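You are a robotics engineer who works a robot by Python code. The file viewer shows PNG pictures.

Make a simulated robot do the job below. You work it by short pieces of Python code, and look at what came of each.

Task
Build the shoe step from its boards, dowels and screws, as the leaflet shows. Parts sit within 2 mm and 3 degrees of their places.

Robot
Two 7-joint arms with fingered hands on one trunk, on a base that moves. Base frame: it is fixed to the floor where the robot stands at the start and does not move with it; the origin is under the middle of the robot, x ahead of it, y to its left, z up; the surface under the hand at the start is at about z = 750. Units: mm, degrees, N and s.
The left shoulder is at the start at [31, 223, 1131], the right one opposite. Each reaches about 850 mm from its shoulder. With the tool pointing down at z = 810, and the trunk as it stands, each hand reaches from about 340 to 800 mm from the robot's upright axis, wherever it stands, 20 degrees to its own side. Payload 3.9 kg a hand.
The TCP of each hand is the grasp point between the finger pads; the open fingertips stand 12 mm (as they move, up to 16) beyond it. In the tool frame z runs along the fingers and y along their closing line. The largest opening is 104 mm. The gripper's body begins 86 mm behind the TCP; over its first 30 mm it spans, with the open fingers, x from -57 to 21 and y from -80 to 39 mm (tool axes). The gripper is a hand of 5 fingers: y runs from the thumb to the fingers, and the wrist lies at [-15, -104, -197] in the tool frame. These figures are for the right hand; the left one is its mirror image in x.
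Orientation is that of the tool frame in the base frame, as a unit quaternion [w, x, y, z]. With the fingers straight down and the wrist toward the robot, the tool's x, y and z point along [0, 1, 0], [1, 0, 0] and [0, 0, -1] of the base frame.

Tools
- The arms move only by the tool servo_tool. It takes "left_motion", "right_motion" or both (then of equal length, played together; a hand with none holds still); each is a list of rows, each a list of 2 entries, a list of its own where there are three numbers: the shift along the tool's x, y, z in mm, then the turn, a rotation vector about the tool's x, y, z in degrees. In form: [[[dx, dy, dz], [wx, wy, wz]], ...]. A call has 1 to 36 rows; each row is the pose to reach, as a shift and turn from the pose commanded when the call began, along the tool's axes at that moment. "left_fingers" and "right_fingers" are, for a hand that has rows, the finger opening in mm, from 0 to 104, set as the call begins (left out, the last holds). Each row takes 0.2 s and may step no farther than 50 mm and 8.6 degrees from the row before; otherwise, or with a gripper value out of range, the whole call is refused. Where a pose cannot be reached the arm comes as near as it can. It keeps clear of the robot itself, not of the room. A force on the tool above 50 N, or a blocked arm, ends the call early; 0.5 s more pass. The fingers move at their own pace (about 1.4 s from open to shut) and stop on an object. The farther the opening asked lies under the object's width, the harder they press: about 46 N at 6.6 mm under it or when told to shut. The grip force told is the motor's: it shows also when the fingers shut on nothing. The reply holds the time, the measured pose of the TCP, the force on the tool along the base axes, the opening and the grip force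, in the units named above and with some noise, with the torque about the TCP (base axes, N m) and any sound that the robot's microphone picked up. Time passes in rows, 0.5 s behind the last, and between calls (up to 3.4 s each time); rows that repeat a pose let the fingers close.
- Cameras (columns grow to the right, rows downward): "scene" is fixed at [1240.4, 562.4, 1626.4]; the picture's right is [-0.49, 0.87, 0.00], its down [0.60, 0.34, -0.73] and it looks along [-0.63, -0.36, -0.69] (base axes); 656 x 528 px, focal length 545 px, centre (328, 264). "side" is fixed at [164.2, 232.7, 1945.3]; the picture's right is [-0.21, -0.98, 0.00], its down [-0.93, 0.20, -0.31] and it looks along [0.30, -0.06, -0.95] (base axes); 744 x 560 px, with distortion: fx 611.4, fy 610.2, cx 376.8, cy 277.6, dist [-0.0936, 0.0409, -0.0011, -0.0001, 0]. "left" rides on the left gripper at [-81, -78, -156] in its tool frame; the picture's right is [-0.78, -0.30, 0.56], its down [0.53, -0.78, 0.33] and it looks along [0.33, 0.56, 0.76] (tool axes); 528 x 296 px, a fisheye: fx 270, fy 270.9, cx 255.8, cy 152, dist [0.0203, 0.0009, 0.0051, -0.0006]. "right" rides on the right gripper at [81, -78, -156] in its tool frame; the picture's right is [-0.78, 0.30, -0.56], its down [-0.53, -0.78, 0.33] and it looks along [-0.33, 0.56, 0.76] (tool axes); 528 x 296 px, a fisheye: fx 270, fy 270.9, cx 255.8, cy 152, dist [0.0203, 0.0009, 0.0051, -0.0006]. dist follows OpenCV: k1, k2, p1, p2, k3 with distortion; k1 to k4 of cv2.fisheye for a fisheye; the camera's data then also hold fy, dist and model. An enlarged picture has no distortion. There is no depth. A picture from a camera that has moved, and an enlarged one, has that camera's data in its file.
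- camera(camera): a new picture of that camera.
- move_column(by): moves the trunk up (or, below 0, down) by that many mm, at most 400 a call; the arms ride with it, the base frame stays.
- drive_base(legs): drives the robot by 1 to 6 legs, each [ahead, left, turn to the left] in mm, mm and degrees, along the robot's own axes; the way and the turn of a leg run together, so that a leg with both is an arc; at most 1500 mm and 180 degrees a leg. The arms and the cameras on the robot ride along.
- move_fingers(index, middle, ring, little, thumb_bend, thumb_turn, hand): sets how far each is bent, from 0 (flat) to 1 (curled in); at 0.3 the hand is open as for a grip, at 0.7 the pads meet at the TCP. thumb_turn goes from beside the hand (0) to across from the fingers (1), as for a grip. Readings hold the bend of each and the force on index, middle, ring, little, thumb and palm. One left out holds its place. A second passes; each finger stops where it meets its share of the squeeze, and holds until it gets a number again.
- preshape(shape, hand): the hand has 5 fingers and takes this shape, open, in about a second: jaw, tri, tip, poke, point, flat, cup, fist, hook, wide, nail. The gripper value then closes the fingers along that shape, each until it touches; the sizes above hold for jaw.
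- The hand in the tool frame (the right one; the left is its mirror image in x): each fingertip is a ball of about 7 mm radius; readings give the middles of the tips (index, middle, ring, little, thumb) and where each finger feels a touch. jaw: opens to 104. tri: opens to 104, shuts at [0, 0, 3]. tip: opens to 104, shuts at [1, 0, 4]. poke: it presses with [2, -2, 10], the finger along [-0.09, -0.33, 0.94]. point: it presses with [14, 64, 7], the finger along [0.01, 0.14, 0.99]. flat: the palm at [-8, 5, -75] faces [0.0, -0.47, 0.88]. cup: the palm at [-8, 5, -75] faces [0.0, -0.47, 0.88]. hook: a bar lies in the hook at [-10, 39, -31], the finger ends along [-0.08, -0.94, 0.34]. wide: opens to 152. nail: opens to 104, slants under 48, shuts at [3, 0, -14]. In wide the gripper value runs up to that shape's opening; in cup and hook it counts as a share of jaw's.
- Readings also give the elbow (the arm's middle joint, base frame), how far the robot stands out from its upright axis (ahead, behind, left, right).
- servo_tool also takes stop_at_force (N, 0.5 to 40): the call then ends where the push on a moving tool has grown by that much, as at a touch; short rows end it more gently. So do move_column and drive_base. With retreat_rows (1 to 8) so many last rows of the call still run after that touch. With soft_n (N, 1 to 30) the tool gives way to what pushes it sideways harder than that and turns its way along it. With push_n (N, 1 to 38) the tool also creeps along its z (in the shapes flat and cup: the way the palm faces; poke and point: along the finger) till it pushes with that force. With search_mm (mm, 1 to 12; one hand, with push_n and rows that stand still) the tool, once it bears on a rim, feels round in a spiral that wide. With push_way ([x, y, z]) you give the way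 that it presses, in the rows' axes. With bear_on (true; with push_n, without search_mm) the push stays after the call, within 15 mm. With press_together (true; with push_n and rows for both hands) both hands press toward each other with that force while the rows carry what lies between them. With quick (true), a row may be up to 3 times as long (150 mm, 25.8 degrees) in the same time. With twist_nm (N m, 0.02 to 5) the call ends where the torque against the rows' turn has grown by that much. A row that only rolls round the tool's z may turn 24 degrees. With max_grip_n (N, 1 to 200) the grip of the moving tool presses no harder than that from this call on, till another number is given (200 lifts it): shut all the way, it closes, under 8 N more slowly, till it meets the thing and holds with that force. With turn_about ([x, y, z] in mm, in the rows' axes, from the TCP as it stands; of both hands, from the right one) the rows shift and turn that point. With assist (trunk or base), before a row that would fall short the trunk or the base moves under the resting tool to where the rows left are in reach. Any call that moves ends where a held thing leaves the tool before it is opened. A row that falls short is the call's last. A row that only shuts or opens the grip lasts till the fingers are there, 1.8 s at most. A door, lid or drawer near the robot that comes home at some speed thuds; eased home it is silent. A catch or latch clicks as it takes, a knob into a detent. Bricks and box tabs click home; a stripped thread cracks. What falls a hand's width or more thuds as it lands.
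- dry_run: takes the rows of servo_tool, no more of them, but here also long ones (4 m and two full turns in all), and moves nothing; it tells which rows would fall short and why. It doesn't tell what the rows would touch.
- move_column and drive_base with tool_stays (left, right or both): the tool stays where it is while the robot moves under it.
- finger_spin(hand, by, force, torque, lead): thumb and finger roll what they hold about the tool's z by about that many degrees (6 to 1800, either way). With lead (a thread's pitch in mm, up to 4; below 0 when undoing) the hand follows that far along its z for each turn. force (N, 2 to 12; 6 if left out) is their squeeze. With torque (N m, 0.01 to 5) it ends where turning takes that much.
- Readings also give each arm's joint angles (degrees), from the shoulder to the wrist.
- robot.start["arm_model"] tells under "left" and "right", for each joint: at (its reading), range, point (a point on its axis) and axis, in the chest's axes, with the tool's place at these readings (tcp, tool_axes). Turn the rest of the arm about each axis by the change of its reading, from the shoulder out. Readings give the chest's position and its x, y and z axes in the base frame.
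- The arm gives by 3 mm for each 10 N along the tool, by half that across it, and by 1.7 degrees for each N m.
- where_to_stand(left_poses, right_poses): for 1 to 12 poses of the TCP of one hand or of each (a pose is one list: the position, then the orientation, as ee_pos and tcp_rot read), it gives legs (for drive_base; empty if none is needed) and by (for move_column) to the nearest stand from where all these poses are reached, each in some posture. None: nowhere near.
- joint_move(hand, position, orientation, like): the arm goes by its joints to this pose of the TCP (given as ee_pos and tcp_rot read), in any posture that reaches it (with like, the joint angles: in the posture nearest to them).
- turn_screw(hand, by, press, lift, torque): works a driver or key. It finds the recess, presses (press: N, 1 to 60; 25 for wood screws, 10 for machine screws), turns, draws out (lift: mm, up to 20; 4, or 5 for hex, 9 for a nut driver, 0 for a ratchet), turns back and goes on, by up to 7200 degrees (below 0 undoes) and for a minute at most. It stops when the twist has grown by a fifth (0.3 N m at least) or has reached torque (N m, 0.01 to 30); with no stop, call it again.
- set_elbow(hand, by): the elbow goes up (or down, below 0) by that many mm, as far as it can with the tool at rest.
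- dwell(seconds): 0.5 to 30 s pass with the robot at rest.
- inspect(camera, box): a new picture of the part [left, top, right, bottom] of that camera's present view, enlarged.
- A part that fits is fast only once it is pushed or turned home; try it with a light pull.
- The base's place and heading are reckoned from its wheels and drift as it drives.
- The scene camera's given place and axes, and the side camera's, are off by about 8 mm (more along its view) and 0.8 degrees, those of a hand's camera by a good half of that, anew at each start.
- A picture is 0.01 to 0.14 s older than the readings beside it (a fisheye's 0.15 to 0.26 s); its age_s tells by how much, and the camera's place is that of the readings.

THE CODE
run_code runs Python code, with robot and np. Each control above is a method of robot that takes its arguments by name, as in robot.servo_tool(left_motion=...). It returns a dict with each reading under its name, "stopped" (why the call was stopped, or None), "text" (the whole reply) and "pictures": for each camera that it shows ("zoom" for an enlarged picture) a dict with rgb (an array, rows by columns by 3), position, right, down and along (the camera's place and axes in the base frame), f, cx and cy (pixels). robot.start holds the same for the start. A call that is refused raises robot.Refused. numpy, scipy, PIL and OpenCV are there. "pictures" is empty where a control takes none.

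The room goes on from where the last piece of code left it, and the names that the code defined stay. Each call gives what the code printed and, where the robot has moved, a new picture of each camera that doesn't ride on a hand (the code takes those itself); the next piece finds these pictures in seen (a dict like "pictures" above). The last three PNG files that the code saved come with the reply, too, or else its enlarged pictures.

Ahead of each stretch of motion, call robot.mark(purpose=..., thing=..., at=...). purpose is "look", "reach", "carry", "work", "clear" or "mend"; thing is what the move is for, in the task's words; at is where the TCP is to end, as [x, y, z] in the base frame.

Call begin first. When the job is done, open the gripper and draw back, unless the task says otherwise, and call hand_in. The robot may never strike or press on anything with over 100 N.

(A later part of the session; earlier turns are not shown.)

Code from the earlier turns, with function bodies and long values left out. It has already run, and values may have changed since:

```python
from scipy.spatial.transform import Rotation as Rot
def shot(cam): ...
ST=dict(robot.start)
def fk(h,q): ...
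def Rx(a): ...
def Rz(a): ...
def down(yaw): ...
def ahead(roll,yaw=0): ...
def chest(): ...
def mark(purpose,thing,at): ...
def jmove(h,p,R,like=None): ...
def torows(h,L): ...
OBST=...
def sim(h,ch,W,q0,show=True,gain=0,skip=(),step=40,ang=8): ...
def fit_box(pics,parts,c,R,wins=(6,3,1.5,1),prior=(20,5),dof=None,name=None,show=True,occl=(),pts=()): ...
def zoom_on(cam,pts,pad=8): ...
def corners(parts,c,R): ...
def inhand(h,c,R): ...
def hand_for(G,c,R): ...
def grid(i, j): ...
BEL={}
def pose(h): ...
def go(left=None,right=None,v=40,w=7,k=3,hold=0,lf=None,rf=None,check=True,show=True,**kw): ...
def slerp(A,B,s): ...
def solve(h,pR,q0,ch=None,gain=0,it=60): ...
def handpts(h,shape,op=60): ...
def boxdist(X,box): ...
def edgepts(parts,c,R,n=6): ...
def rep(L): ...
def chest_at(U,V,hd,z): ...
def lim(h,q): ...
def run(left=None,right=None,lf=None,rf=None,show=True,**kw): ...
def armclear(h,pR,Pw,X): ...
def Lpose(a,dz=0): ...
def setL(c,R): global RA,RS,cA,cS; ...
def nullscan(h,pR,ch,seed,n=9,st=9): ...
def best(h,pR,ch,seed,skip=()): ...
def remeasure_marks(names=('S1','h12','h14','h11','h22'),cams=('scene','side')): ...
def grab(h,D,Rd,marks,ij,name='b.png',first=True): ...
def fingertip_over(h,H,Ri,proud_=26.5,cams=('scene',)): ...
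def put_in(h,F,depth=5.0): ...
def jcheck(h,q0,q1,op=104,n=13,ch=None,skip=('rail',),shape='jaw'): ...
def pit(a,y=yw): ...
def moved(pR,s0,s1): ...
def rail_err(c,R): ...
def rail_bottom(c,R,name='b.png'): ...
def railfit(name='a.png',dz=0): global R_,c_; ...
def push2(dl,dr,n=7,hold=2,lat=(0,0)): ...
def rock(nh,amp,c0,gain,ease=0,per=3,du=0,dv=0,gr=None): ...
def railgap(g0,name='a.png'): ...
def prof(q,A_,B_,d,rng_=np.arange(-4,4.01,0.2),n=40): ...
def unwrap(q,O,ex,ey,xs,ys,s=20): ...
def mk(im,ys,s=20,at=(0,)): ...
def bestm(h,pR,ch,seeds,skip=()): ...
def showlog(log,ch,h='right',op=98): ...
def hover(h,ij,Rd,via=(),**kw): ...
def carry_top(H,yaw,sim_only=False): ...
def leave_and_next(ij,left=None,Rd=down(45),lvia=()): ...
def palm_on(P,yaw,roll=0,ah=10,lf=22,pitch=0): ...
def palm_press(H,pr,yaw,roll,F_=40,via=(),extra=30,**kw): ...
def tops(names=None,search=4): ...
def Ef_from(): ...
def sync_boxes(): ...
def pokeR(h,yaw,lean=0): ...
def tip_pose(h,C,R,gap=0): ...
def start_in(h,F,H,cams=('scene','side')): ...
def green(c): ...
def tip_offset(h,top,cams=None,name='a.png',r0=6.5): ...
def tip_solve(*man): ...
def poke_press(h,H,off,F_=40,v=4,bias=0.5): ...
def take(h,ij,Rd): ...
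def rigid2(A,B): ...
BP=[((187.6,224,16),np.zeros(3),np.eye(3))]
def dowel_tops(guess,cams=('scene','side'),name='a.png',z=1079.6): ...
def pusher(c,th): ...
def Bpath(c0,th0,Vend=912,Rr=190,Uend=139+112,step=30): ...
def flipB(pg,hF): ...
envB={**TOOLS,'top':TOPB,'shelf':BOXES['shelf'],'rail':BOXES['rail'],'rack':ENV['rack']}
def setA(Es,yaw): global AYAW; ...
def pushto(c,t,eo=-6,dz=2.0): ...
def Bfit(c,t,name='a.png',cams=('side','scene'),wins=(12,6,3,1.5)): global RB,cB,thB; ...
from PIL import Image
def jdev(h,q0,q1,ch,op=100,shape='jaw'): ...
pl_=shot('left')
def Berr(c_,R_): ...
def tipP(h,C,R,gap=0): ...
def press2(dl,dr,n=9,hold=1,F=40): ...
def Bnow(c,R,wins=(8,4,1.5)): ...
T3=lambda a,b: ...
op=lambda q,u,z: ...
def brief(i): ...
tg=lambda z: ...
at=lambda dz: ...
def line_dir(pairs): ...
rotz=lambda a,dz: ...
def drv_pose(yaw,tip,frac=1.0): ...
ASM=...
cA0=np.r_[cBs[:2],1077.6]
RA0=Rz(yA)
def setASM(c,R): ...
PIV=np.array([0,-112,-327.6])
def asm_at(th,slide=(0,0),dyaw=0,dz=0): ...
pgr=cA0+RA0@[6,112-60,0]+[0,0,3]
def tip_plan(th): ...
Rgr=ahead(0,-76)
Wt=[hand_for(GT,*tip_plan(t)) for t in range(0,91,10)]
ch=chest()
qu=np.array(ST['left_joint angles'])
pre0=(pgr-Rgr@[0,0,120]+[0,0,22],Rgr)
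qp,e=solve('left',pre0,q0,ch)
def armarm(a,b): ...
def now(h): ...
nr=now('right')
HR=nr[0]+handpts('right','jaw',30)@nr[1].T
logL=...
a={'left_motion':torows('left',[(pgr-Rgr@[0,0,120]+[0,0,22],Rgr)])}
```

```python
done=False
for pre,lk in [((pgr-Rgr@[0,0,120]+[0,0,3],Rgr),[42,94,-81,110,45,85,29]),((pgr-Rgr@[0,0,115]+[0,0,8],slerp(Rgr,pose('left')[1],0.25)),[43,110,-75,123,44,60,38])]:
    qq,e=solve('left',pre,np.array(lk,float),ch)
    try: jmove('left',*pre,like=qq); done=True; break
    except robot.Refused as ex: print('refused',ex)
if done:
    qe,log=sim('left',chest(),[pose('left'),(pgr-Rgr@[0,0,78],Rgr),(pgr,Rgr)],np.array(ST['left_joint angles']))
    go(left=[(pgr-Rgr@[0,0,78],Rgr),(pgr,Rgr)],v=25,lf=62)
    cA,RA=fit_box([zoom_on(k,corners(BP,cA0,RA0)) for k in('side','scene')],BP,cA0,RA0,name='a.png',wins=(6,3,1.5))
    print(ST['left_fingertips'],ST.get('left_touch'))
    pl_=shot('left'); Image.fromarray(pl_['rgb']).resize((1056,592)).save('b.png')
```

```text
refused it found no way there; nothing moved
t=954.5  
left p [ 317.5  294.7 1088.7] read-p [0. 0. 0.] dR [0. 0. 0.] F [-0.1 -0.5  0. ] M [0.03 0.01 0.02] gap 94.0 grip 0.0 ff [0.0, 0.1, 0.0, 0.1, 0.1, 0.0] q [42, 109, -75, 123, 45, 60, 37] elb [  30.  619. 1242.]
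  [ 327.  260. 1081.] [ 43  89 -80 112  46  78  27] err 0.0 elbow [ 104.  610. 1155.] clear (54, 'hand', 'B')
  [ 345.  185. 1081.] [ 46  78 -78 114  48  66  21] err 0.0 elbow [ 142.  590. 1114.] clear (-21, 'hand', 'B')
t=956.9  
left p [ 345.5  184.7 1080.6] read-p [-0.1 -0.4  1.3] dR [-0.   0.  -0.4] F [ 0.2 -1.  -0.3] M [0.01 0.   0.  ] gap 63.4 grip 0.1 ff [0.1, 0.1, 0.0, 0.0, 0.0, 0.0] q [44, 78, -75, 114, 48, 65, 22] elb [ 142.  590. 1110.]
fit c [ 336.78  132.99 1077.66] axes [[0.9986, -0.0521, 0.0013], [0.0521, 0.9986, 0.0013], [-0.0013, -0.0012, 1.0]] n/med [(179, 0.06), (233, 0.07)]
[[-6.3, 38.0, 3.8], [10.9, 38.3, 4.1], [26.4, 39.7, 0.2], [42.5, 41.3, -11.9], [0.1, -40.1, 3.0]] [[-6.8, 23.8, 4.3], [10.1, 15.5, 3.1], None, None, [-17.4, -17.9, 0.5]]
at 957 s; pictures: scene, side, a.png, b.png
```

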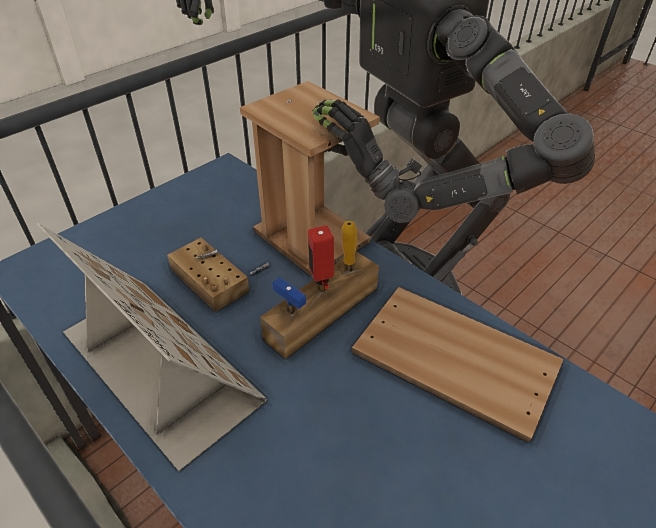

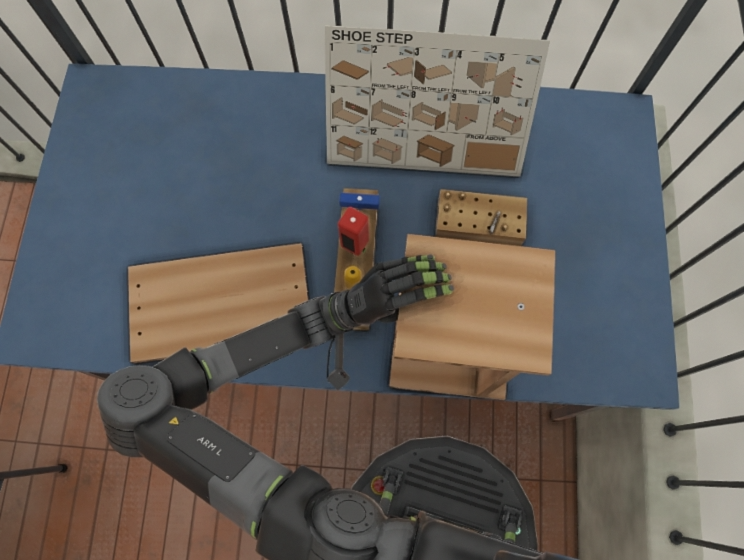

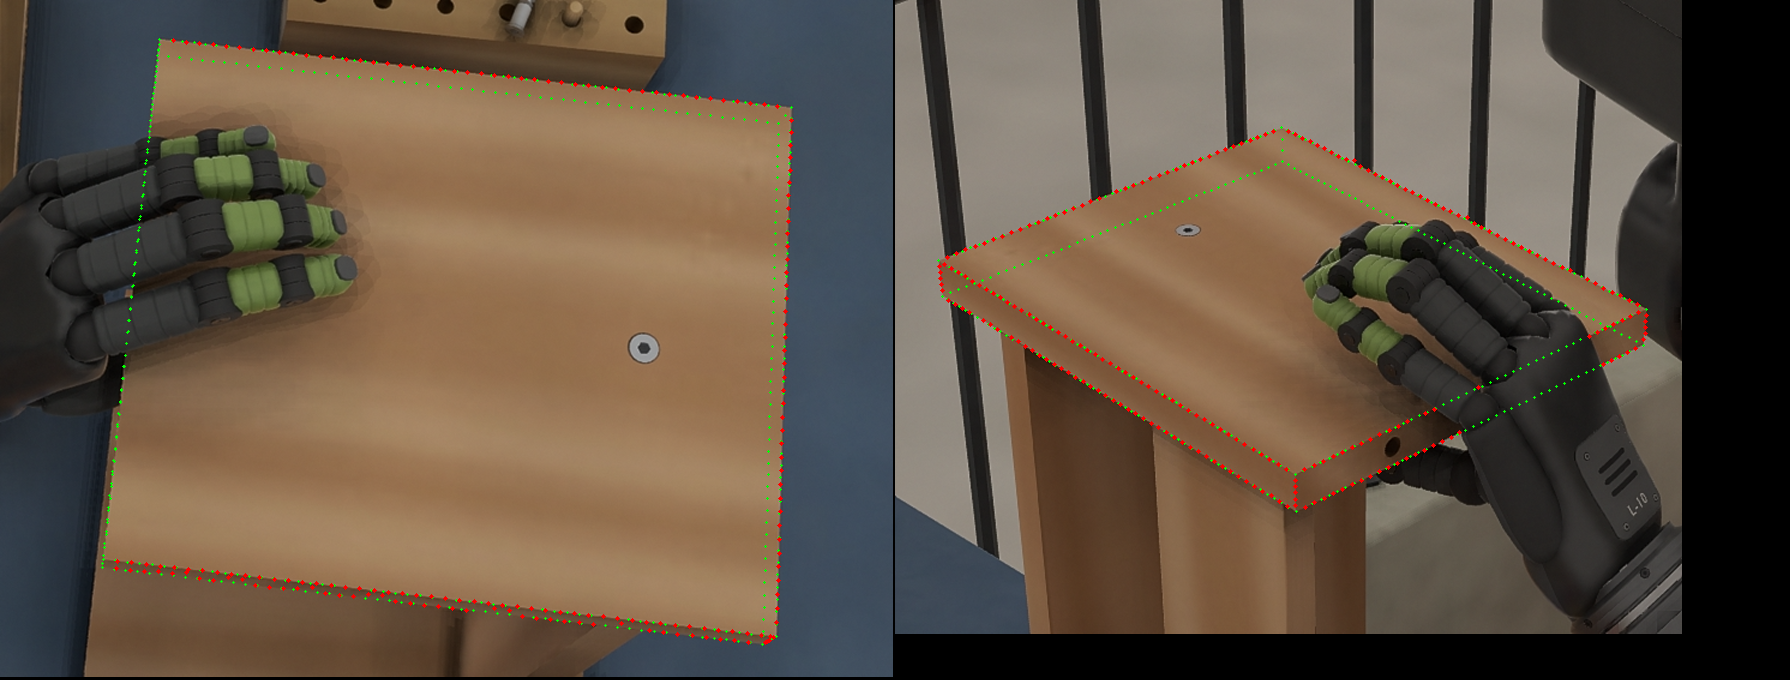

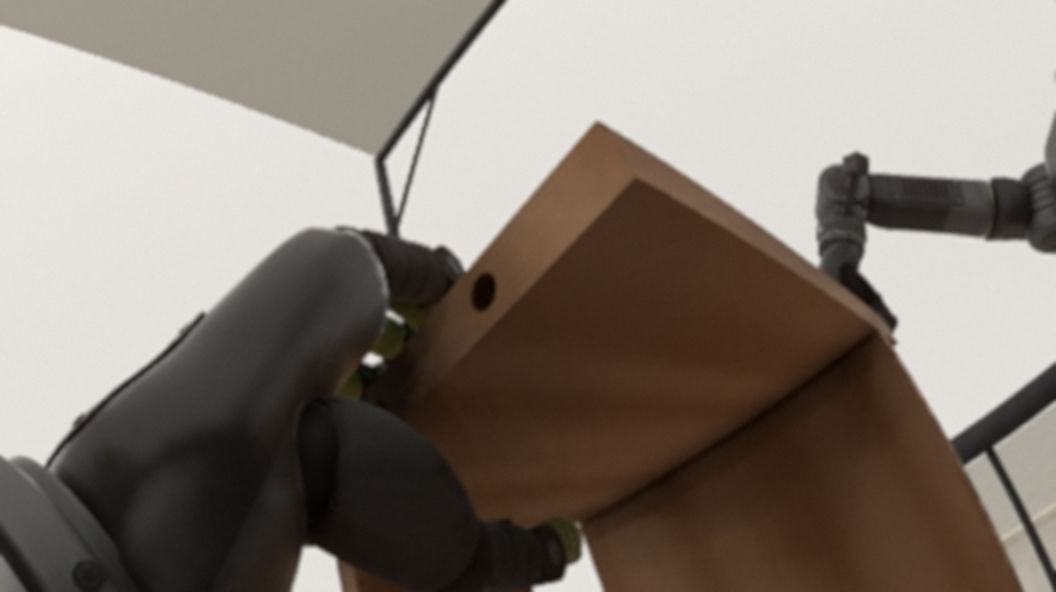

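```python
go(left=[(pgr,Rgr)],hold=1,lf=0,k=1)
GT=inhand('left',cA,RA)
def tip_rows(t0,t1,step,bias=2.0):
    n=int(np.ceil(abs(t1-t0)/step))+2; u=np.linspace(0,1,n+1)[1:]; k=np.r_[0.33,0.67,np.ones(n-4),0.67,0.33]; u=np.cumsum(k)/k.sum()
    out=[]
    for t in t0+(t1-t0)*u:
        c,R=tip_plan(t); p,Rh=hand_for(GT,c,R); out.append((p-[0,0,bias*min(1,t/10)*min(1,(90-t)/20)],Rh))
    return out
mark('work','shoe step (tip it upright)',hand_for(GT,*tip_plan(90))[0])
L=tip_rows(0,50,3.5); r=run(left=L); 
if not r['stopped']: BEL['left']=L[-1]
c_,R_=tip_plan(50); c_,R_=fit_box([zoom_on(k,corners(ASM,c_,R_)) for k in('side','scene')],ASM,c_,R_,name='a.png',wins=(12,6,3,1.5))
print('pivot',(c_+R_@PIV).round(1),'plan',(cA0+RA0@PIV).round(1),'angles',Rot.from_matrix(R_).as_euler('xyz',degrees=True).round(1))
```

```text
t=959.5  {'left_mean force': [-0.15, -0.02, 0.11], 'right_mean force': [0.13, -0.11, -0.25]}
left p [ 345.5  184.7 1080.6] read-p [-1.3 -0.2  0.4] dR [ 0.  -0.3 -0.6] F [-1.1 -0.3  0. ] M [ 0.01 -0.27 -0.03] gap 5.4 grip 45.8 ff [23.3, 12.5, 9.3, 0.1, 44.5, 0.1] q [44, 78, -75, 114, 47, 66, 22] elb [ 142.  590. 1110.]
t=963.4  
left p [ 329.5 -127.5 1086.9] read-p [0. 0. 0.] dR [0. 0. 0.] F [ 2.8 -4.8  3.8] M [ 0.04 -0.13 -0.29] gap 4.7 grip 46.4 ff [25.2, 12.7, 11.9, 0.0, 42.9, 0.0] q [71, 29, -67, 117, 49, -34, 15] elb [ 309.  368. 1074.]
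fit c [ 320.89 -157.94 1045.28] axes [[0.9987, -0.0508, -0.0004], [0.0329, 0.6408, 0.767], [-0.0387, -0.7661, 0.6416]] n/med [(603, 0.16), (782, 0.24)]
pivot [329.9  21.3 749.2] plan [330.9  21.2 750. ] angles [50.1  0.  -2.9]
at 963 s; pictures: scene, side, a.png
```

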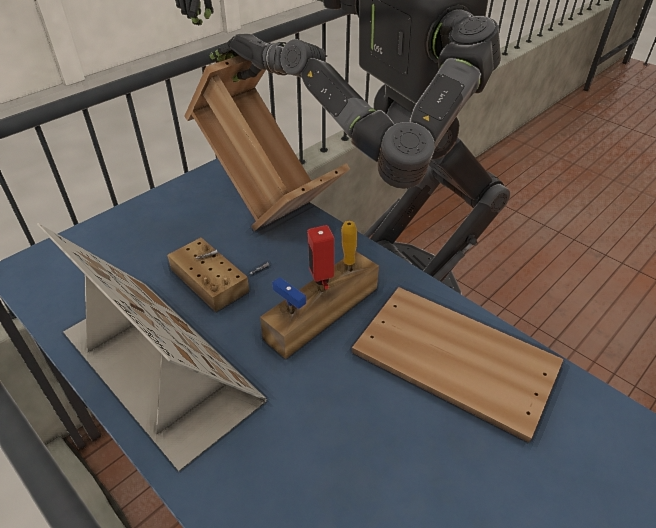

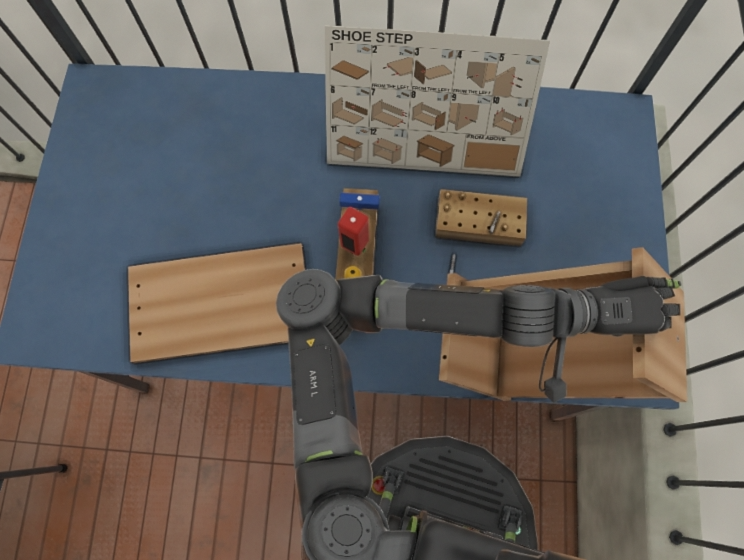

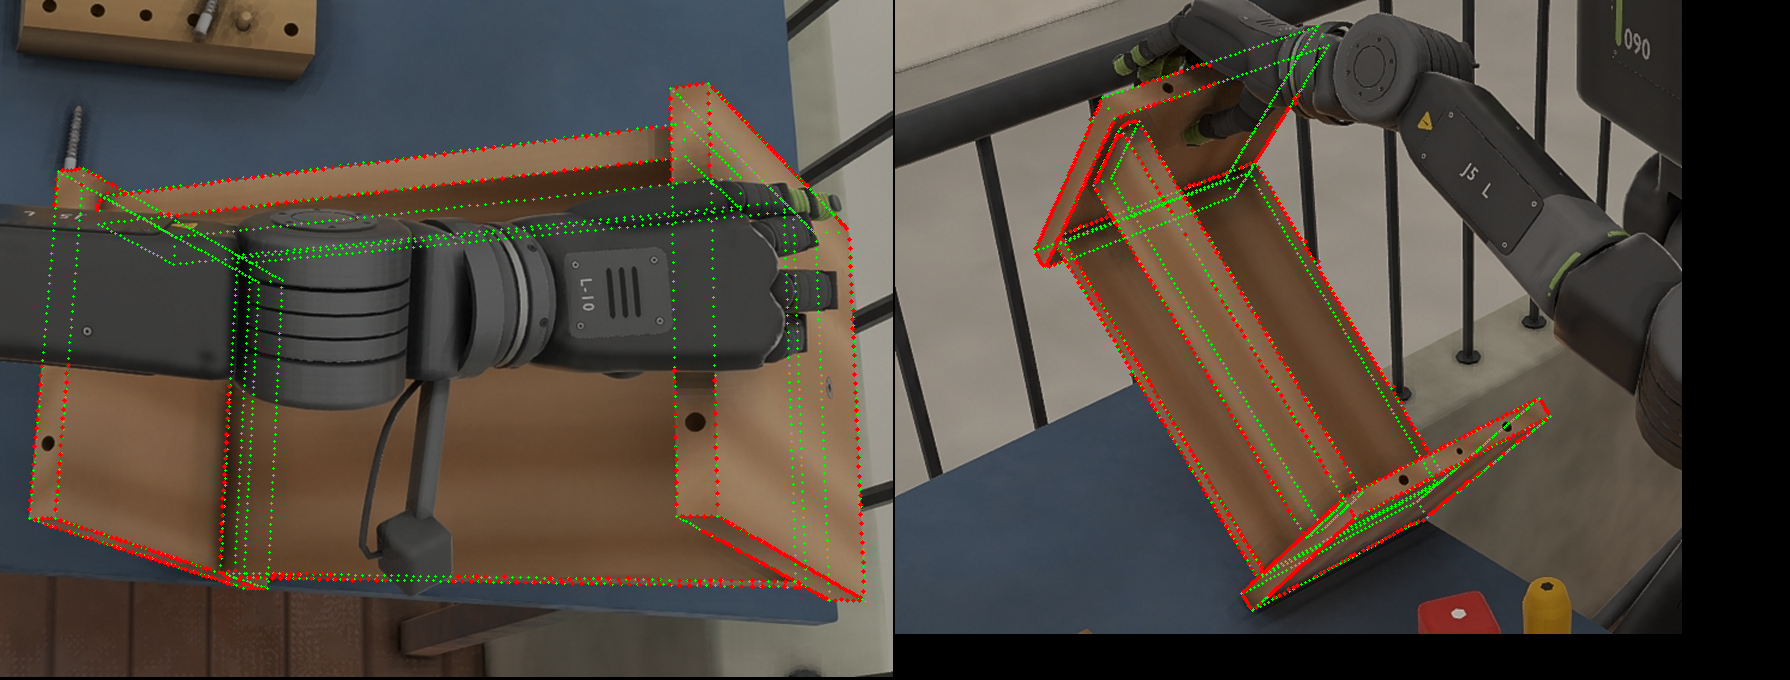

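```python
def asm_fit(c,R,wins=(12,6,3,1.5),**kw):
    c,R=fit_box([zoom_on(k,corners(ASM,c,R)) for k in('side','scene')],ASM,c,R,name='a.png',wins=wins,**kw)
    print('pivot',(c+R@PIV).round(1),'angles',Rot.from_matrix(R).as_euler('xyz',degrees=True).round(2)); return c,R
L=tip_rows(50,82,2.6); r=run(left=L)
if not r['stopped']: BEL['left']=L[-1]
c_,R_=tip_plan(82); print('plan',(c_+R_@PIV).round(1),Rot.from_matrix(R_).as_euler('xyz',degrees=True).round(2)); c_,R_=asm_fit(c_,R_,wins=(20,12,6,3,1.5),prior=(30,10))
```

```text
t=966.9  
left p [ 331.9 -217.7  955.5] read-p [0. 0. 0.] dR [0. 0. 0.] F [ 0.8 -5.3 -5.7] M [ 0.11 -0.03 -0.3 ] gap 4.2 grip 45.7 ff [21.3, 11.0, 14.8, 0.0, 42.4, 0.0] q [79, 3, -82, 88, 55, -54, 8] elb [ 315.  216. 1102.]
plan [335.2  88.7 750. ] [82.    0.   -0.84]
fit c [ 325.1  -220.16  901.59] axes [[0.999, 0.0448, -0.0019], [-0.0037, 0.1248, 0.9922], [0.0447, -0.9912, 0.1248]] n/med [(328, 0.16), (802, 0.28)]
pivot [310.9  90.6 749.6] angles [82.83  0.11  2.57]
at 967 s; pictures: scene, side, a.png
```

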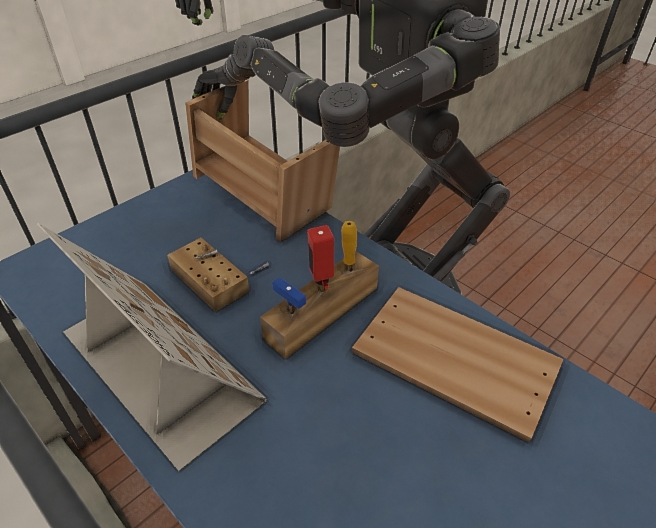

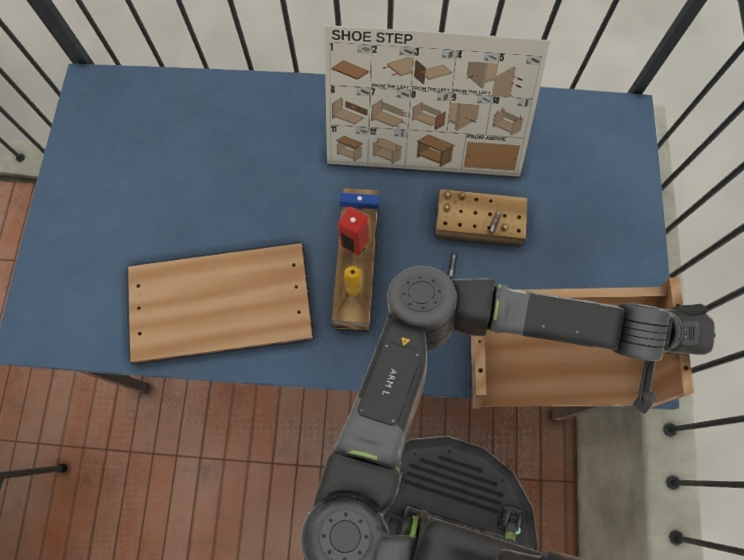

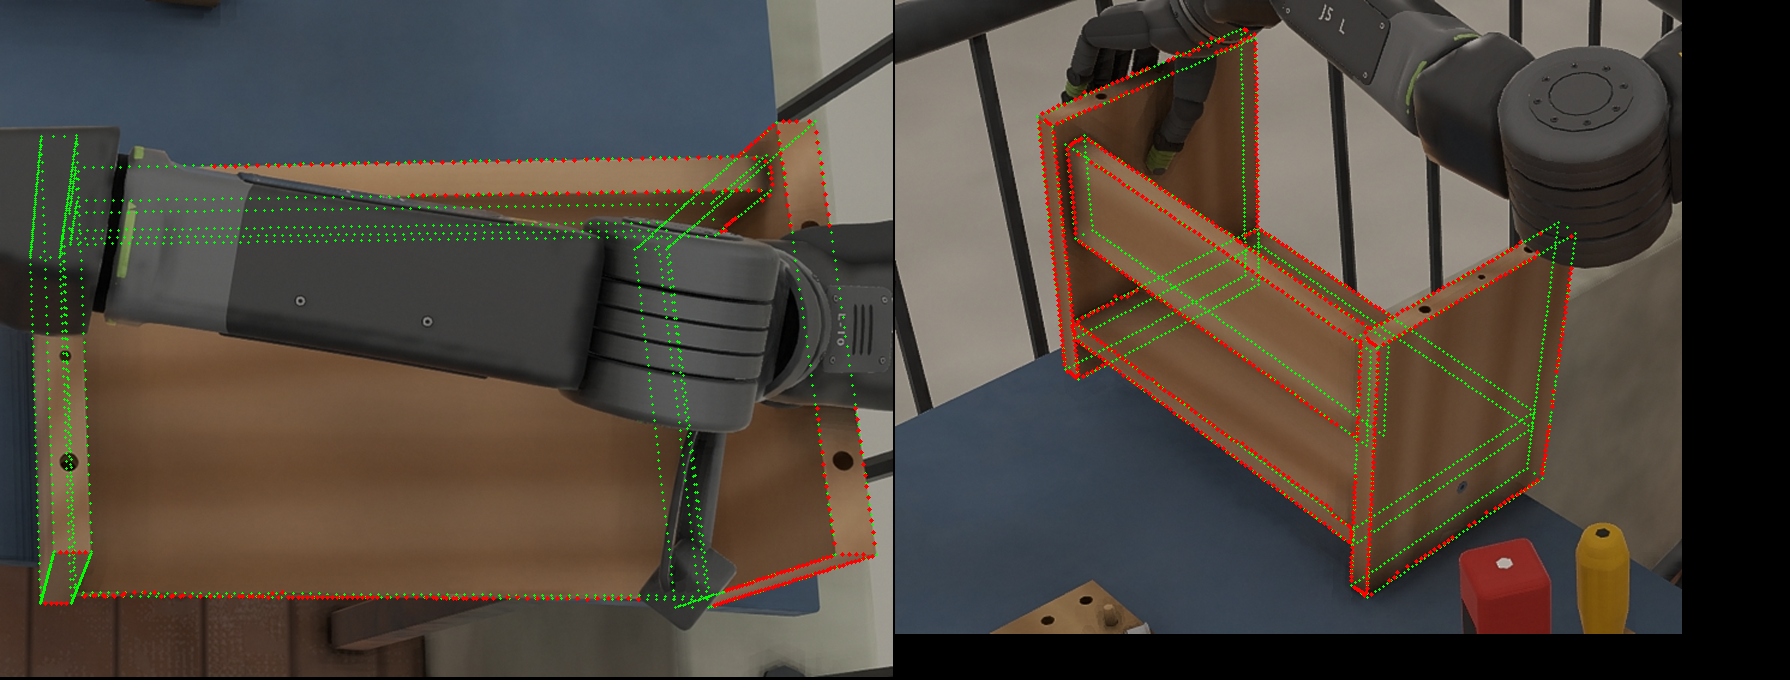

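```python
GT2=inhand('left',c_,R_); P0=c_+R_@PIV; e=Rot.from_matrix(R_).as_euler('xyz',degrees=True); P0[2]=750
def arc(t):
    R=Rz(e[2])@Rx(t); return hand_for(GT2,P0-R@PIV,R)
L=[arc(t) for t in e[0]+(90.15-e[0])*np.array([0.1,0.28,0.5,0.7,0.85,0.94,1,1])]
d0=pose('left')[0]-arc(e[0])[0]; print(d0.round(1))
r=run(left=L)
Rn=Rz(e[2])@Rx(90); c_,R_=asm_fit(P0-Rn@PIV,Rn)
```

```text
[ 0.4  0.  -0.4]
t=969.1  
left p [ 335.4 -239.2  914.9] read-p [0. 0. 0.] dR [0. 0. 0.] F [ 1.7  1.8 -4.5] M [ 0.05  0.02 -0.05] gap 4.4 grip 46.4 ff [22.4, 12.5, 7.6, 0.0, 44.1, 0.1] q [79, -5, -86, 76, 58, -55, 3] elb [ 295.  174. 1105.]
fit c [ 328.35 -235.72  862.  ] axes [[0.9986, 0.0529, -0.0016], [0.0015, 0.0006, 1.0], [0.0529, -0.9986, 0.0005]] n/med [(521, 0.16), (763, 0.28)]
pivot [310.8  91.4 749.8] angles [89.97  0.09  3.03]
at 969 s; pictures: scene, side, a.png
```

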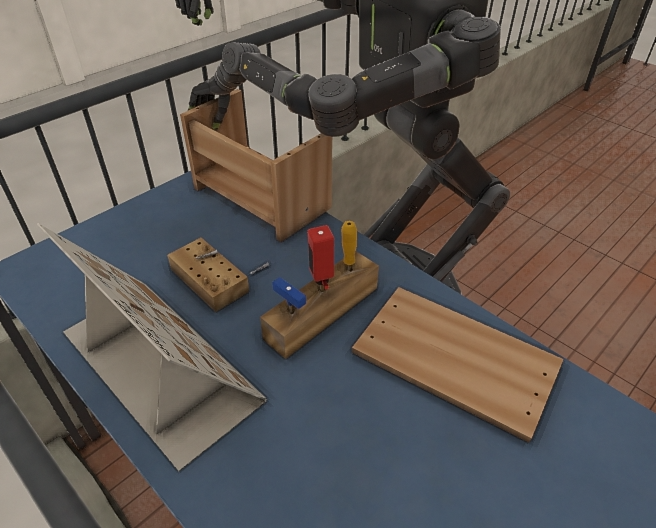

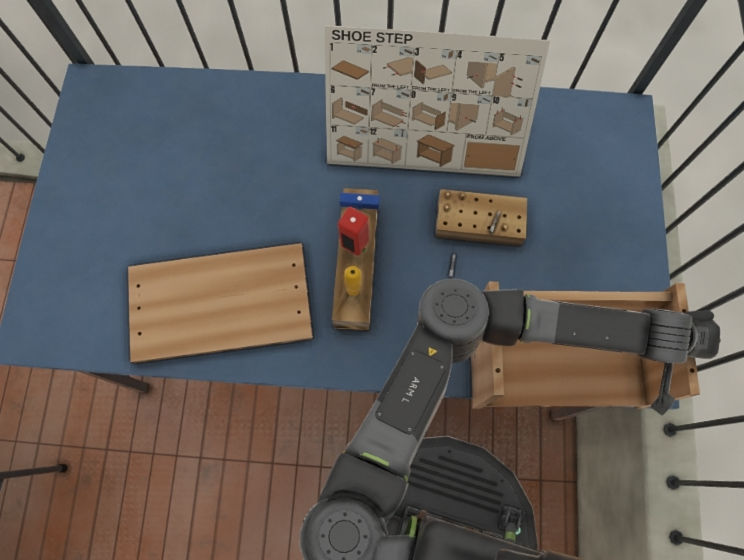

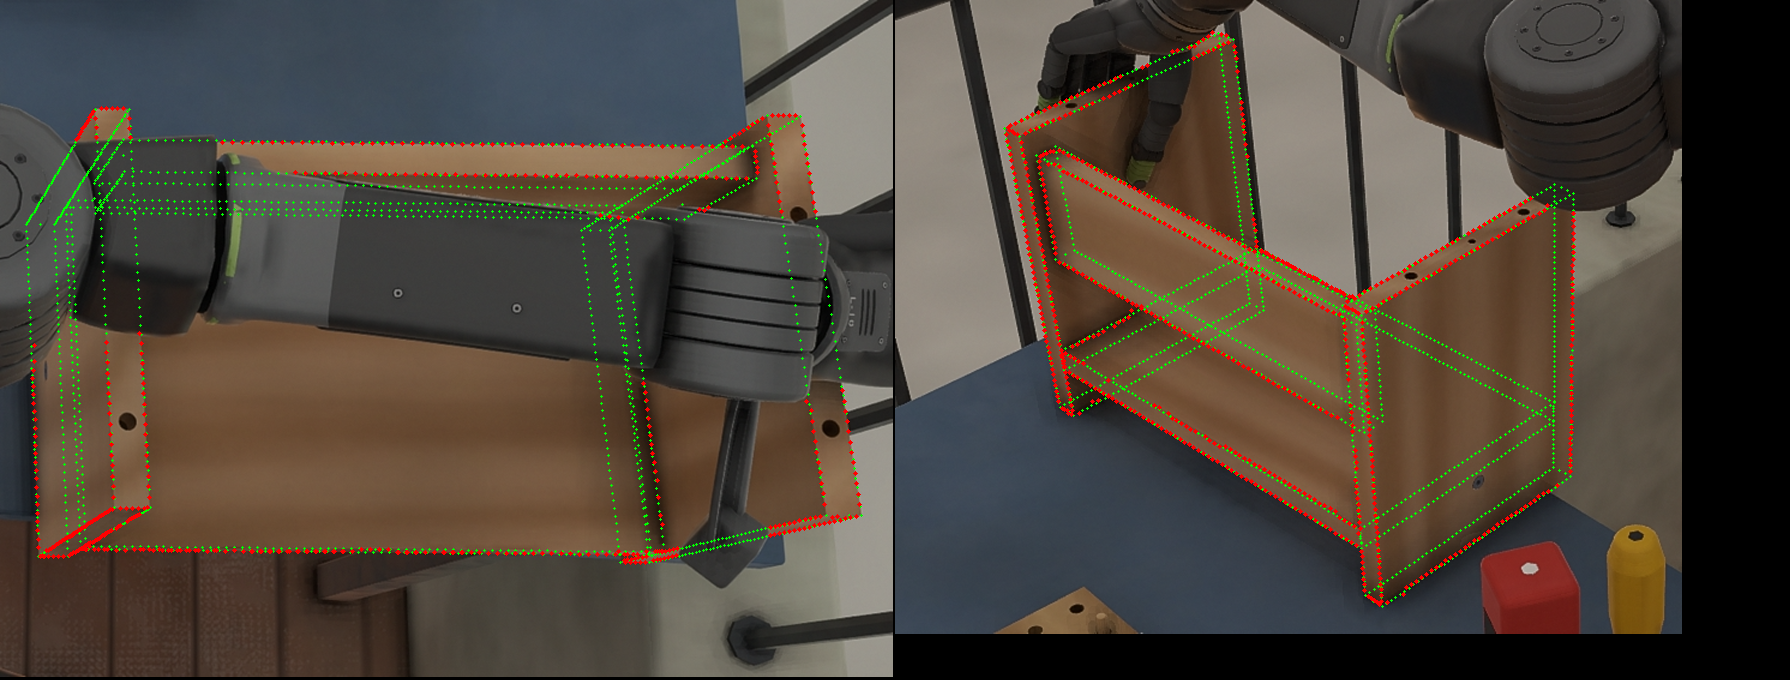

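```python
cU=np.r_[c_[:2],862.]; yU=3.03; RU=Rz(yU)@Rx(90); setASM(cU,RU)
def top_holes(c,R): return {s+n:c+R@[x,112,z] for s,z in(('A',-319.5),('B',0)) for n,x in(('f',-55),('s',-8),('b',45))}
TH=top_holes(cU,RU); print({k:v.round(1).tolist() for k,v in TH.items()})
OBST['drv']=((497,332,822),(498,333,960),29)
OB=OBST.pop('block')
sR=np.array([65,22,-70,60,70,-50,-10.]); sR2=np.array([90,50,-57,120,85,-80,30.]); sL=np.array([95,20,-85,100,60,-50,30.])
for st,zt in [((-30,200,0),1170),((-30,200,0),1110),((-30,170,0),1140),((-45,210,0),1110)]:
    c2=chest_at(*st,zt); print(st,zt)
    for ij,yw in(((2,5),45),((0,1),20),((0,1),10)):
        print('  pick',ij,yw,best('right',(np.r_[grid(*ij)[:2],810],down(yw)),c2,sR)[1:])
    for n,yws in(('Af',(70,90)),('Ab',(60,)),('Bf',(45,)),('Bb',(45,))):
        for yw in yws: print('  put',n,yw,best('right',(TH[n]+[0,0,26],down(yw)),c2,sR2)[1:])
    for n,yw in(('Af',-80),('Ab',-60),('Bf',-60),('Bb',-55)):
        print('  press',n,yw,best('left',tipP('left',TH[n]+[0,0,10],pokeR('left',yw)),c2,sL)[1:])
OBST['block']=OB
```

```text
{'Af': [256.5, 80.4, 974.0], 'As': [303.5, 82.9, 974.0], 'Ab': [356.4, 85.7, 974.0], 'Bf': [273.4, -238.6, 974.0], 'Bs': [320.4, -236.1, 974.0], 'Bb': [373.3, -233.3, 974.0]}
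(-30, 200, 0) 1170
  pick (2, 5) 45 (29, 235, (29, 'fore', 'rail'), [70, 6, -65, 34, 75, -49, -27], [298.0, -40.0, 1052.0])
  pick (0, 1) 20 (24, 303, (39, 'fore', 'rail'), [93, 31, -122, 78, 67, -28, 47], [280.0, -179.0, 1161.0])
  pick (0, 1) 10 (24, 300, (34, 'wrist', 'rail'), [93, 30, -123, 80, 58, -34, 66], [283.0, -173.0, 1163.0])
  put Af 70 ()
  put Af 90 (9, 189, (64, 'hand', 'A'), [134, 55, -131, 134, 124, -38, -34], [148.0, -284.0, 1291.0])
  put Ab 60 (19, 236, (64, 'hand', 'A'), [100, 57, -93, 125, 89, -54, 10], [187.0, -286.0, 1192.0])
  put Bf 45 (28, 383, (64, 'hand', 'B'), [92, 108, -84, 115, 116, -66, -42], [-91.0, -341.0, 1171.0])
  put Bb 45 (43, 393, (64, 'hand', 'B'), [110, 90, -102, 100, 113, -65, -39], [10.0, -351.0, 1170.0])
  press Af -80 (16, 170, (56, 'hand', 'A'), [121, 18, -124, 127, 10, -11, 105], [275.0, 507.0, 1310.0])
  press Ab -60 (24, 209, (57, 'hand', 'A'), [96, 26, -99, 119, 48, -37, 58], [293.0, 551.0, 1184.0])
  press Bf -60 ()
  press Bb -55 ()
(-30, 200, 0) 1110
  pick (2, 5) 45 (36, 265, (56, 'fore', 'rail'), [94, 14, -110, 51, 112, -37, -15], [329.0, -85.0, 1091.0])
  pick (0, 1) 20 (25, 307, (37, 'fore', 'rail'), [104, 36, -121, 87, 70, -34, 47], [281.0, -201.0, 1136.0])
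  pick (0, 1) 10 (25, 302, (34, 'fore', 'rail'), [105, 34, -122, 89, 62, -40, 64], [285.0, -194.0, 1139.0])
  put Af 70 ()
  put Af 90 (9, 168, (64, 'hand', 'A'), [154, 54, -135, 135, 139, -43, -38], [127.0, -280.0, 1271.0])
  put Ab 60 (18, 214, (64, 'hand', 'A'), [127, 56, -108, 126, 104, -51, 9], [181.0, -283.0, 1205.0])
  put Bf 45 (29, 375, (64, 'hand', 'B'), [73, 113, -58, 115, 127, -68, -43], [-90.0, -332.0, 1158.0])
  put Bb 45 (40, 388, (64, 'hand', 'B'), [23, 100, -9, 101, 124, -66, -40], [10.0, -346.0, 1163.0])
  press Af -80 (14, 148, (56, 'hand', 'A'), [129, 22, -114, 130, 57, -13, 65], [270.0, 530.0, 1270.0])
  press Ab -60 (21, 188, (57, 'hand', 'A'), [108, 27, -95, 122, 58, -40, 58], [302.0, 553.0, 1167.0])
  press Bf -60 ()
  press Bb -55 ()
(-30, 170, 0) 1140
  pick (2, 5) 45 (30, 250, (42, 'fore', 'rail'), [83, 8, -93, 41, 97, -42, -17], [319.0, -78.0, 1071.0])
  pick (0, 1) 20 (24, 298, (39, 'fore', 'rail'), [99, 30, -123, 82, 66, -32, 53], [292.0, -200.0, 1152.0])
  pick (0, 1) 10 (23, 294, (34, 'wrist', 'rail'), [99, 28, -123, 84, 59, -38, 69], [295.0, -192.0, 1155.0])
  put Af 70 ()
  put Af 90 (9, 174, (64, 'hand', 'A'), [142, 48, -131, 135, 132, -35, -32], [161.0, -287.0, 1300.0])
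  put Ab 60 (18, 219, (64, 'hand', 'A'), [100, 51, -85, 125, 89, -60, 17], [218.0, -296.0, 1162.0])
  put Bf 45 (23, 352, (64, 'hand', 'B'), [77, 110, -66, 120, 121, -63, -37], [-88.0, -367.0, 1173.0])
  put Bb 45 (29, 379, (38, 'elbow', 'handrail'), [132, 90, -117, 106, 111, -68, -31], [19.0, -380.0, 1141.0])
  press Af -80 (12, 161, (56, 'hand', 'A'), [118, 29, -113, 132, 60, -16, 51], [271.0, 538.0, 1250.0])
  press Ab -60 (20, 198, (57, 'hand', 'A'), [93, 33, -88, 124, 57, -44, 47], [285.0, 553.0, 1132.0])
  press Bf -60 ()
  press Bb -55 ()
(-45, 210, 0) 1110
  pick (2, 5) 45 (35, 262, (50, 'fore', 'rail'), [93, 12, -109, 44, 116, -39, -22], [316.0, -64.0, 1084.0])
  pick (0, 1) 20 (25, 308, (35, 'fore', 'rail'), [103, 35, -121, 83, 74, -33, 41], [268.0, -188.0, 1133.0])
  pick (0, 1) 10 (25, 305, (33, 'fore', 'rail'), [104, 34, -122, 85, 65, -38, 60], [272.0, -182.0, 1137.0])
  put Af 70 (5, 161, (64, 'hand', 'A'), [157, 58, -136, 139, 121, -39, -8], [94.0, -283.0, 1262.0])
  put Af 90 (12, 185, (64, 'hand', 'A'), [152, 55, -135, 132, 140, -45, -41], [114.0, -274.0, 1263.0])
  put Ab 60 (21, 232, (64, 'hand', 'A'), [111, 57, -89, 123, 100, -60, 7], [178.0, -278.0, 1157.0])
  put Bf 45 (32, 387, (64, 'hand', 'B'), [71, 110, -56, 111, 126, -69, -44], [-90.0, -327.0, 1156.0])
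  put Bb 45 (24, 396, (31, 'elbow', 'handrail'), [144, 88, -123, 96, 115, -75, -37], [18.0, -340.0, 1119.0])
  press Af -80 (18, 163, (56, 'hand', 'A'), [125, 22, -111, 126, 69, -15, 50], [267.0, 538.0, 1251.0])
  press Ab -60 (25, 203, (57, 'hand', 'A'), [99, 25, -86, 118, 60, -46, 49], [297.0, 553.0, 1125.0])
  press Bf -60 ()
  press Bb -55 ()
at 969 s; pictures: none, as the robot has not moved
```

```python
OB=OBST.pop('block')
def bb(h,pR,c2,seeds):
    r=max((best(h,pR,c2,s) for s in seeds),key=lambda b:b[0]); return r
for st,zt in [((-40,215,0),1150),((-40,250,0),1130),((-30,240,-6),1130),((-60,230,6),1130)]:
    c2=chest_at(*st,zt); print(st,zt)
    for ij,yw in(((2,5),45),((2,5),30),((0,1),15)):
        print('  pick',ij,yw,bb('right',(np.r_[grid(*ij)[:2],810],down(yw)),c2,[sR])[1:])
    for n,yws in(('Af',(95,110,125)),('Ab',(60,)),('Bf',(45,)),('Bb',(30,))):
        for yw in yws: print('  put',n,yw,bb('right',(TH[n]+[0,0,26],down(yw)),c2,[sR2,np.array([110,60,-100,125,125,-50,-40.])])[1:])
    for n,yw in(('Af',-80),('Ab',-60)):
        print('  press L',n,yw,bb('left',tipP('left',TH[n]+[0,0,10],pokeR('left',yw)),c2,[sL])[1:])
    for n,yw in(('Bf',20),('Bb',10)):
        print('  press R',n,yw,bb('right',tipP('right',TH[n]+[0,0,10],pokeR('right',yw)),c2,[sR2])[1:])
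OBST['block']=OB
```

```text
(-40, 215, 0) 1150
  pick (2, 5) 45 (32, 250, (36, 'fore', 'rail'), [78, 10, -82, 36, 93, -46, -27], [301.0, -44.0, 1062.0])
  pick (2, 5) 30 (34, 259, (53, 'fore', 'A'), [88, 11, -113, 46, 99, -32, 6], [309.0, -53.0, 1110.0])
  pick (0, 1) 15 (25, 306, (36, 'fore', 'rail'), [96, 33, -122, 79, 66, -32, 52], [270.0, -173.0, 1152.0])
  put Af 95 (13, 202, (64, 'hand', 'A'), [136, 58, -129, 131, 132, -46, -45], [132.0, -277.0, 1266.0])
  put Af 110 (18, 217, (64, 'hand', 'A'), [129, 56, -121, 126, 137, -56, -60], [155.0, -269.0, 1254.0])
  put Af 125 (23, 229, (64, 'hand', 'A'), [123, 52, -115, 121, 140, -65, -73], [178.0, -255.0, 1245.0])
  put Ab 60 (20, 245, (64, 'hand', 'A'), [80, 56, -64, 123, 88, -70, 6], [182.0, -269.0, 1109.0])
  put Bf 45 (32, 392, (64, 'hand', 'B'), [85, 107, -74, 111, 120, -68, -44], [-91.0, -326.0, 1164.0])
  put Bb 30 (40, 390, (64, 'hand', 'B'), [68, 93, -57, 103, 106, -63, -21], [-8.0, -336.0, 1157.0])
  press L Af -80 (19, 174, (56, 'hand', 'A'), [122, 17, -119, 125, 32, -11, 85], [269.0, 518.0, 1293.0])
  press L Ab -60 (27, 213, (57, 'hand', 'A'), [92, 24, -89, 117, 53, -44, 50], [293.0, 554.0, 1138.0])
  press R Bf 20 (23, 360, (56, 'hand', 'B'), [95, 123, -92, 120, 123, -43, -37], [-178.0, -292.0, 1141.0])
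  press R Bb 10 (27, 376, (56, 'hand', 'B'), [96, 107, -93, 117, 96, -34, -2], [-91.0, -327.0, 1144.0])
(-40, 250, 0) 1130
  pick (2, 5) 45 (39, 270, (53, 'fore', 'rail'), [89, 16, -108, 44, 118, -39, -28], [310.0, -46.0, 1092.0])
  pick (2, 5) 30 (35, 273, (52, 'fore', 'A'), [92, 18, -112, 53, 98, -34, 7], [308.0, -55.0, 1105.0])
  pick (0, 1) 15 (26, 318, (33, 'fore', 'rail'), [99, 39, -120, 82, 70, -32, 45], [257.0, -166.0, 1139.0])
  put Af 95 (13, 209, (64, 'hand', 'A'), [146, 64, -133, 130, 136, -54, -50], [100.0, -262.0, 1239.0])
  put Af 110 (18, 221, (64, 'hand', 'A'), [138, 61, -126, 125, 141, -62, -65], [125.0, -252.0, 1236.0])
  put Af 125 (22, 230, (64, 'hand', 'A'), [125, 59, -112, 121, 141, -73, -73], [155.0, -244.0, 1214.0])
  put Ab 60 (20, 251, (64, 'hand', 'A'), [119, 64, -105, 123, 105, -54, -2], [141.0, -258.0, 1190.0])
  put Bf 45 (39, 394, (64, 'hand', 'B'), [88, 107, -73, 104, 122, -75, -48], [-86.0, -291.0, 1142.0])
  put Bb 30 (46, 403, (64, 'hand', 'B'), [89, 93, -72, 97, 108, -69, -27], [-6.0, -301.0, 1133.0])
  press L Af -80 (22, 167, (56, 'hand', 'A'), [125, 12, -115, 121, 43, -12, 80], [274.0, 522.0, 1286.0])
  press L Ab -60 (30, 207, (57, 'hand', 'A'), [105, 17, -97, 113, 54, -38, 61], [306.0, 551.0, 1181.0])
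  press R Bf 20 (23, 361, (56, 'hand', 'B'), [100, 123, -90, 114, 126, -51, -39], [-170.0, -258.0, 1110.0])
  press R Bb 10 (32, 393, (56, 'hand', 'B'), [96, 108, -88, 111, 106, -38, -13], [-93.0, -290.0, 1125.0])
(-30, 240, -6) 1130
  pick (2, 5) 45 (28, 247, (37, 'fore', 'rail'), [84, 6, -92, 35, 104, -46, -30], [297.0, -32.0, 1064.0])
  pick (2, 5) 30 (30, 252, (47, 'fore', 'A'), [91, 7, -113, 46, 104, -34, 1], [300.0, -43.0, 1101.0])
  pick (0, 1) 15 (24, 296, (34, 'fore', 'rail'), [100, 29, -122, 78, 74, -31, 44], [255.0, -159.0, 1144.0])
  put Af 95 (16, 205, (64, 'hand', 'A'), [140, 55, -128, 128, 140, -50, -53], [101.0, -258.0, 1262.0])
  put Af 110 (21, 218, (64, 'hand', 'A'), [126, 54, -113, 123, 139, -63, -62], [131.0, -258.0, 1226.0])
  put Af 125 (25, 229, (64, 'hand', 'A'), [113, 51, -98, 118, 137, -75, -69], [161.0, -249.0, 1193.0])
  put Ab 60 (23, 245, (64, 'hand', 'A'), [84, 52, -63, 121, 93, -72, 2], [164.0, -253.0, 1096.0])
  put Bf 45 (39, 396, (64, 'hand', 'B'), [81, 99, -66, 105, 121, -74, -46], [-87.0, -306.0, 1142.0])
  put Bb 30 (47, 388, (64, 'elbow', 'handrail'), [114, 85, -98, 97, 108, -67, -25], [-7.0, -313.0, 1141.0])
  press L Af -80 (15, 154, (56, 'hand', 'A'), [129, 17, -119, 128, 27, -16, 98], [299.0, 511.0, 1300.0])
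  press L Ab -60 (22, 194, (57, 'hand', 'A'), [104, 25, -97, 121, 50, -43, 66], [336.0, 550.0, 1176.0])
  press R Bf 20 (29, 380, (56, 'hand', 'B'), [102, 115, -92, 115, 123, -49, -36], [-173.0, -276.0, 1109.0])
  press R Bb 10 (32, 380, (56, 'hand', 'B'), [95, 100, -88, 112, 103, -37, -8], [-93.0, -306.0, 1127.0])
(-60, 230, 6) 1130
  pick (2, 5) 45 (39, 280, (54, 'fore', 'rail'), [89, 21, -107, 45, 116, -38, -25], [314.0, -56.0, 1092.0])
  pick (2, 5) 30 (36, 283, (54, 'fore', 'A'), [92, 23, -111, 54, 95, -34, 10], [313.0, -64.0, 1104.0])
  pick (0, 1) 15 (27, 329, (34, 'fore', 'rail'), [99, 44, -119, 83, 67, -34, 48], [263.0, -177.0, 1136.0])
  put Af 95 (12, 212, (64, 'hand', 'A'), [146, 69, -132, 131, 131, -55, -43], [119.0, -277.0, 1222.0])
  put Af 110 (17, 224, (64, 'hand', 'A'), [137, 66, -125, 126, 137, -62, -59], [142.0, -266.0, 1220.0])
  put Af 125 (22, 234, (64, 'hand', 'A'), [131, 62, -119, 122, 141, -70, -72], [167.0, -252.0, 1221.0])
  put Ab 60 (19, 254, (64, 'hand', 'A'), [127, 67, -113, 124, 103, -52, 1], [153.0, -267.0, 1198.0])
  put Bf 45 (33, 383, (62, 'elbow', 'handrail'), [93, 114, -76, 108, 120, -75, -45], [-86.0, -307.0, 1134.0])
  put Bb 30 (43, 401, (64, 'elbow', 'handrail'), [82, 100, -67, 100, 109, -66, -25], [-7.0, -316.0, 1143.0])
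  press L Af -80 (28, 188, (56, 'hand', 'A'), [114, 14, -105, 116, 83, -18, 29], [247.0, 546.0, 1227.0])
  press L Ab -60 (36, 226, (57, 'hand', 'A'), [87, 14, -80, 107, 61, -49, 36], [261.0, 547.0, 1090.0])
  press R Bf 20 (16, 341, (56, 'hand', 'B'), [103, 130, -89, 117, 122, -52, -35], [-171.0, -270.0, 1099.0])
  press R Bb 10 (29, 381, (56, 'hand', 'B'), [90, 115, -84, 114, 105, -35, -9], [-93.0, -305.0, 1137.0])
at 969 s; pictures: none, as the robot has not moved
```

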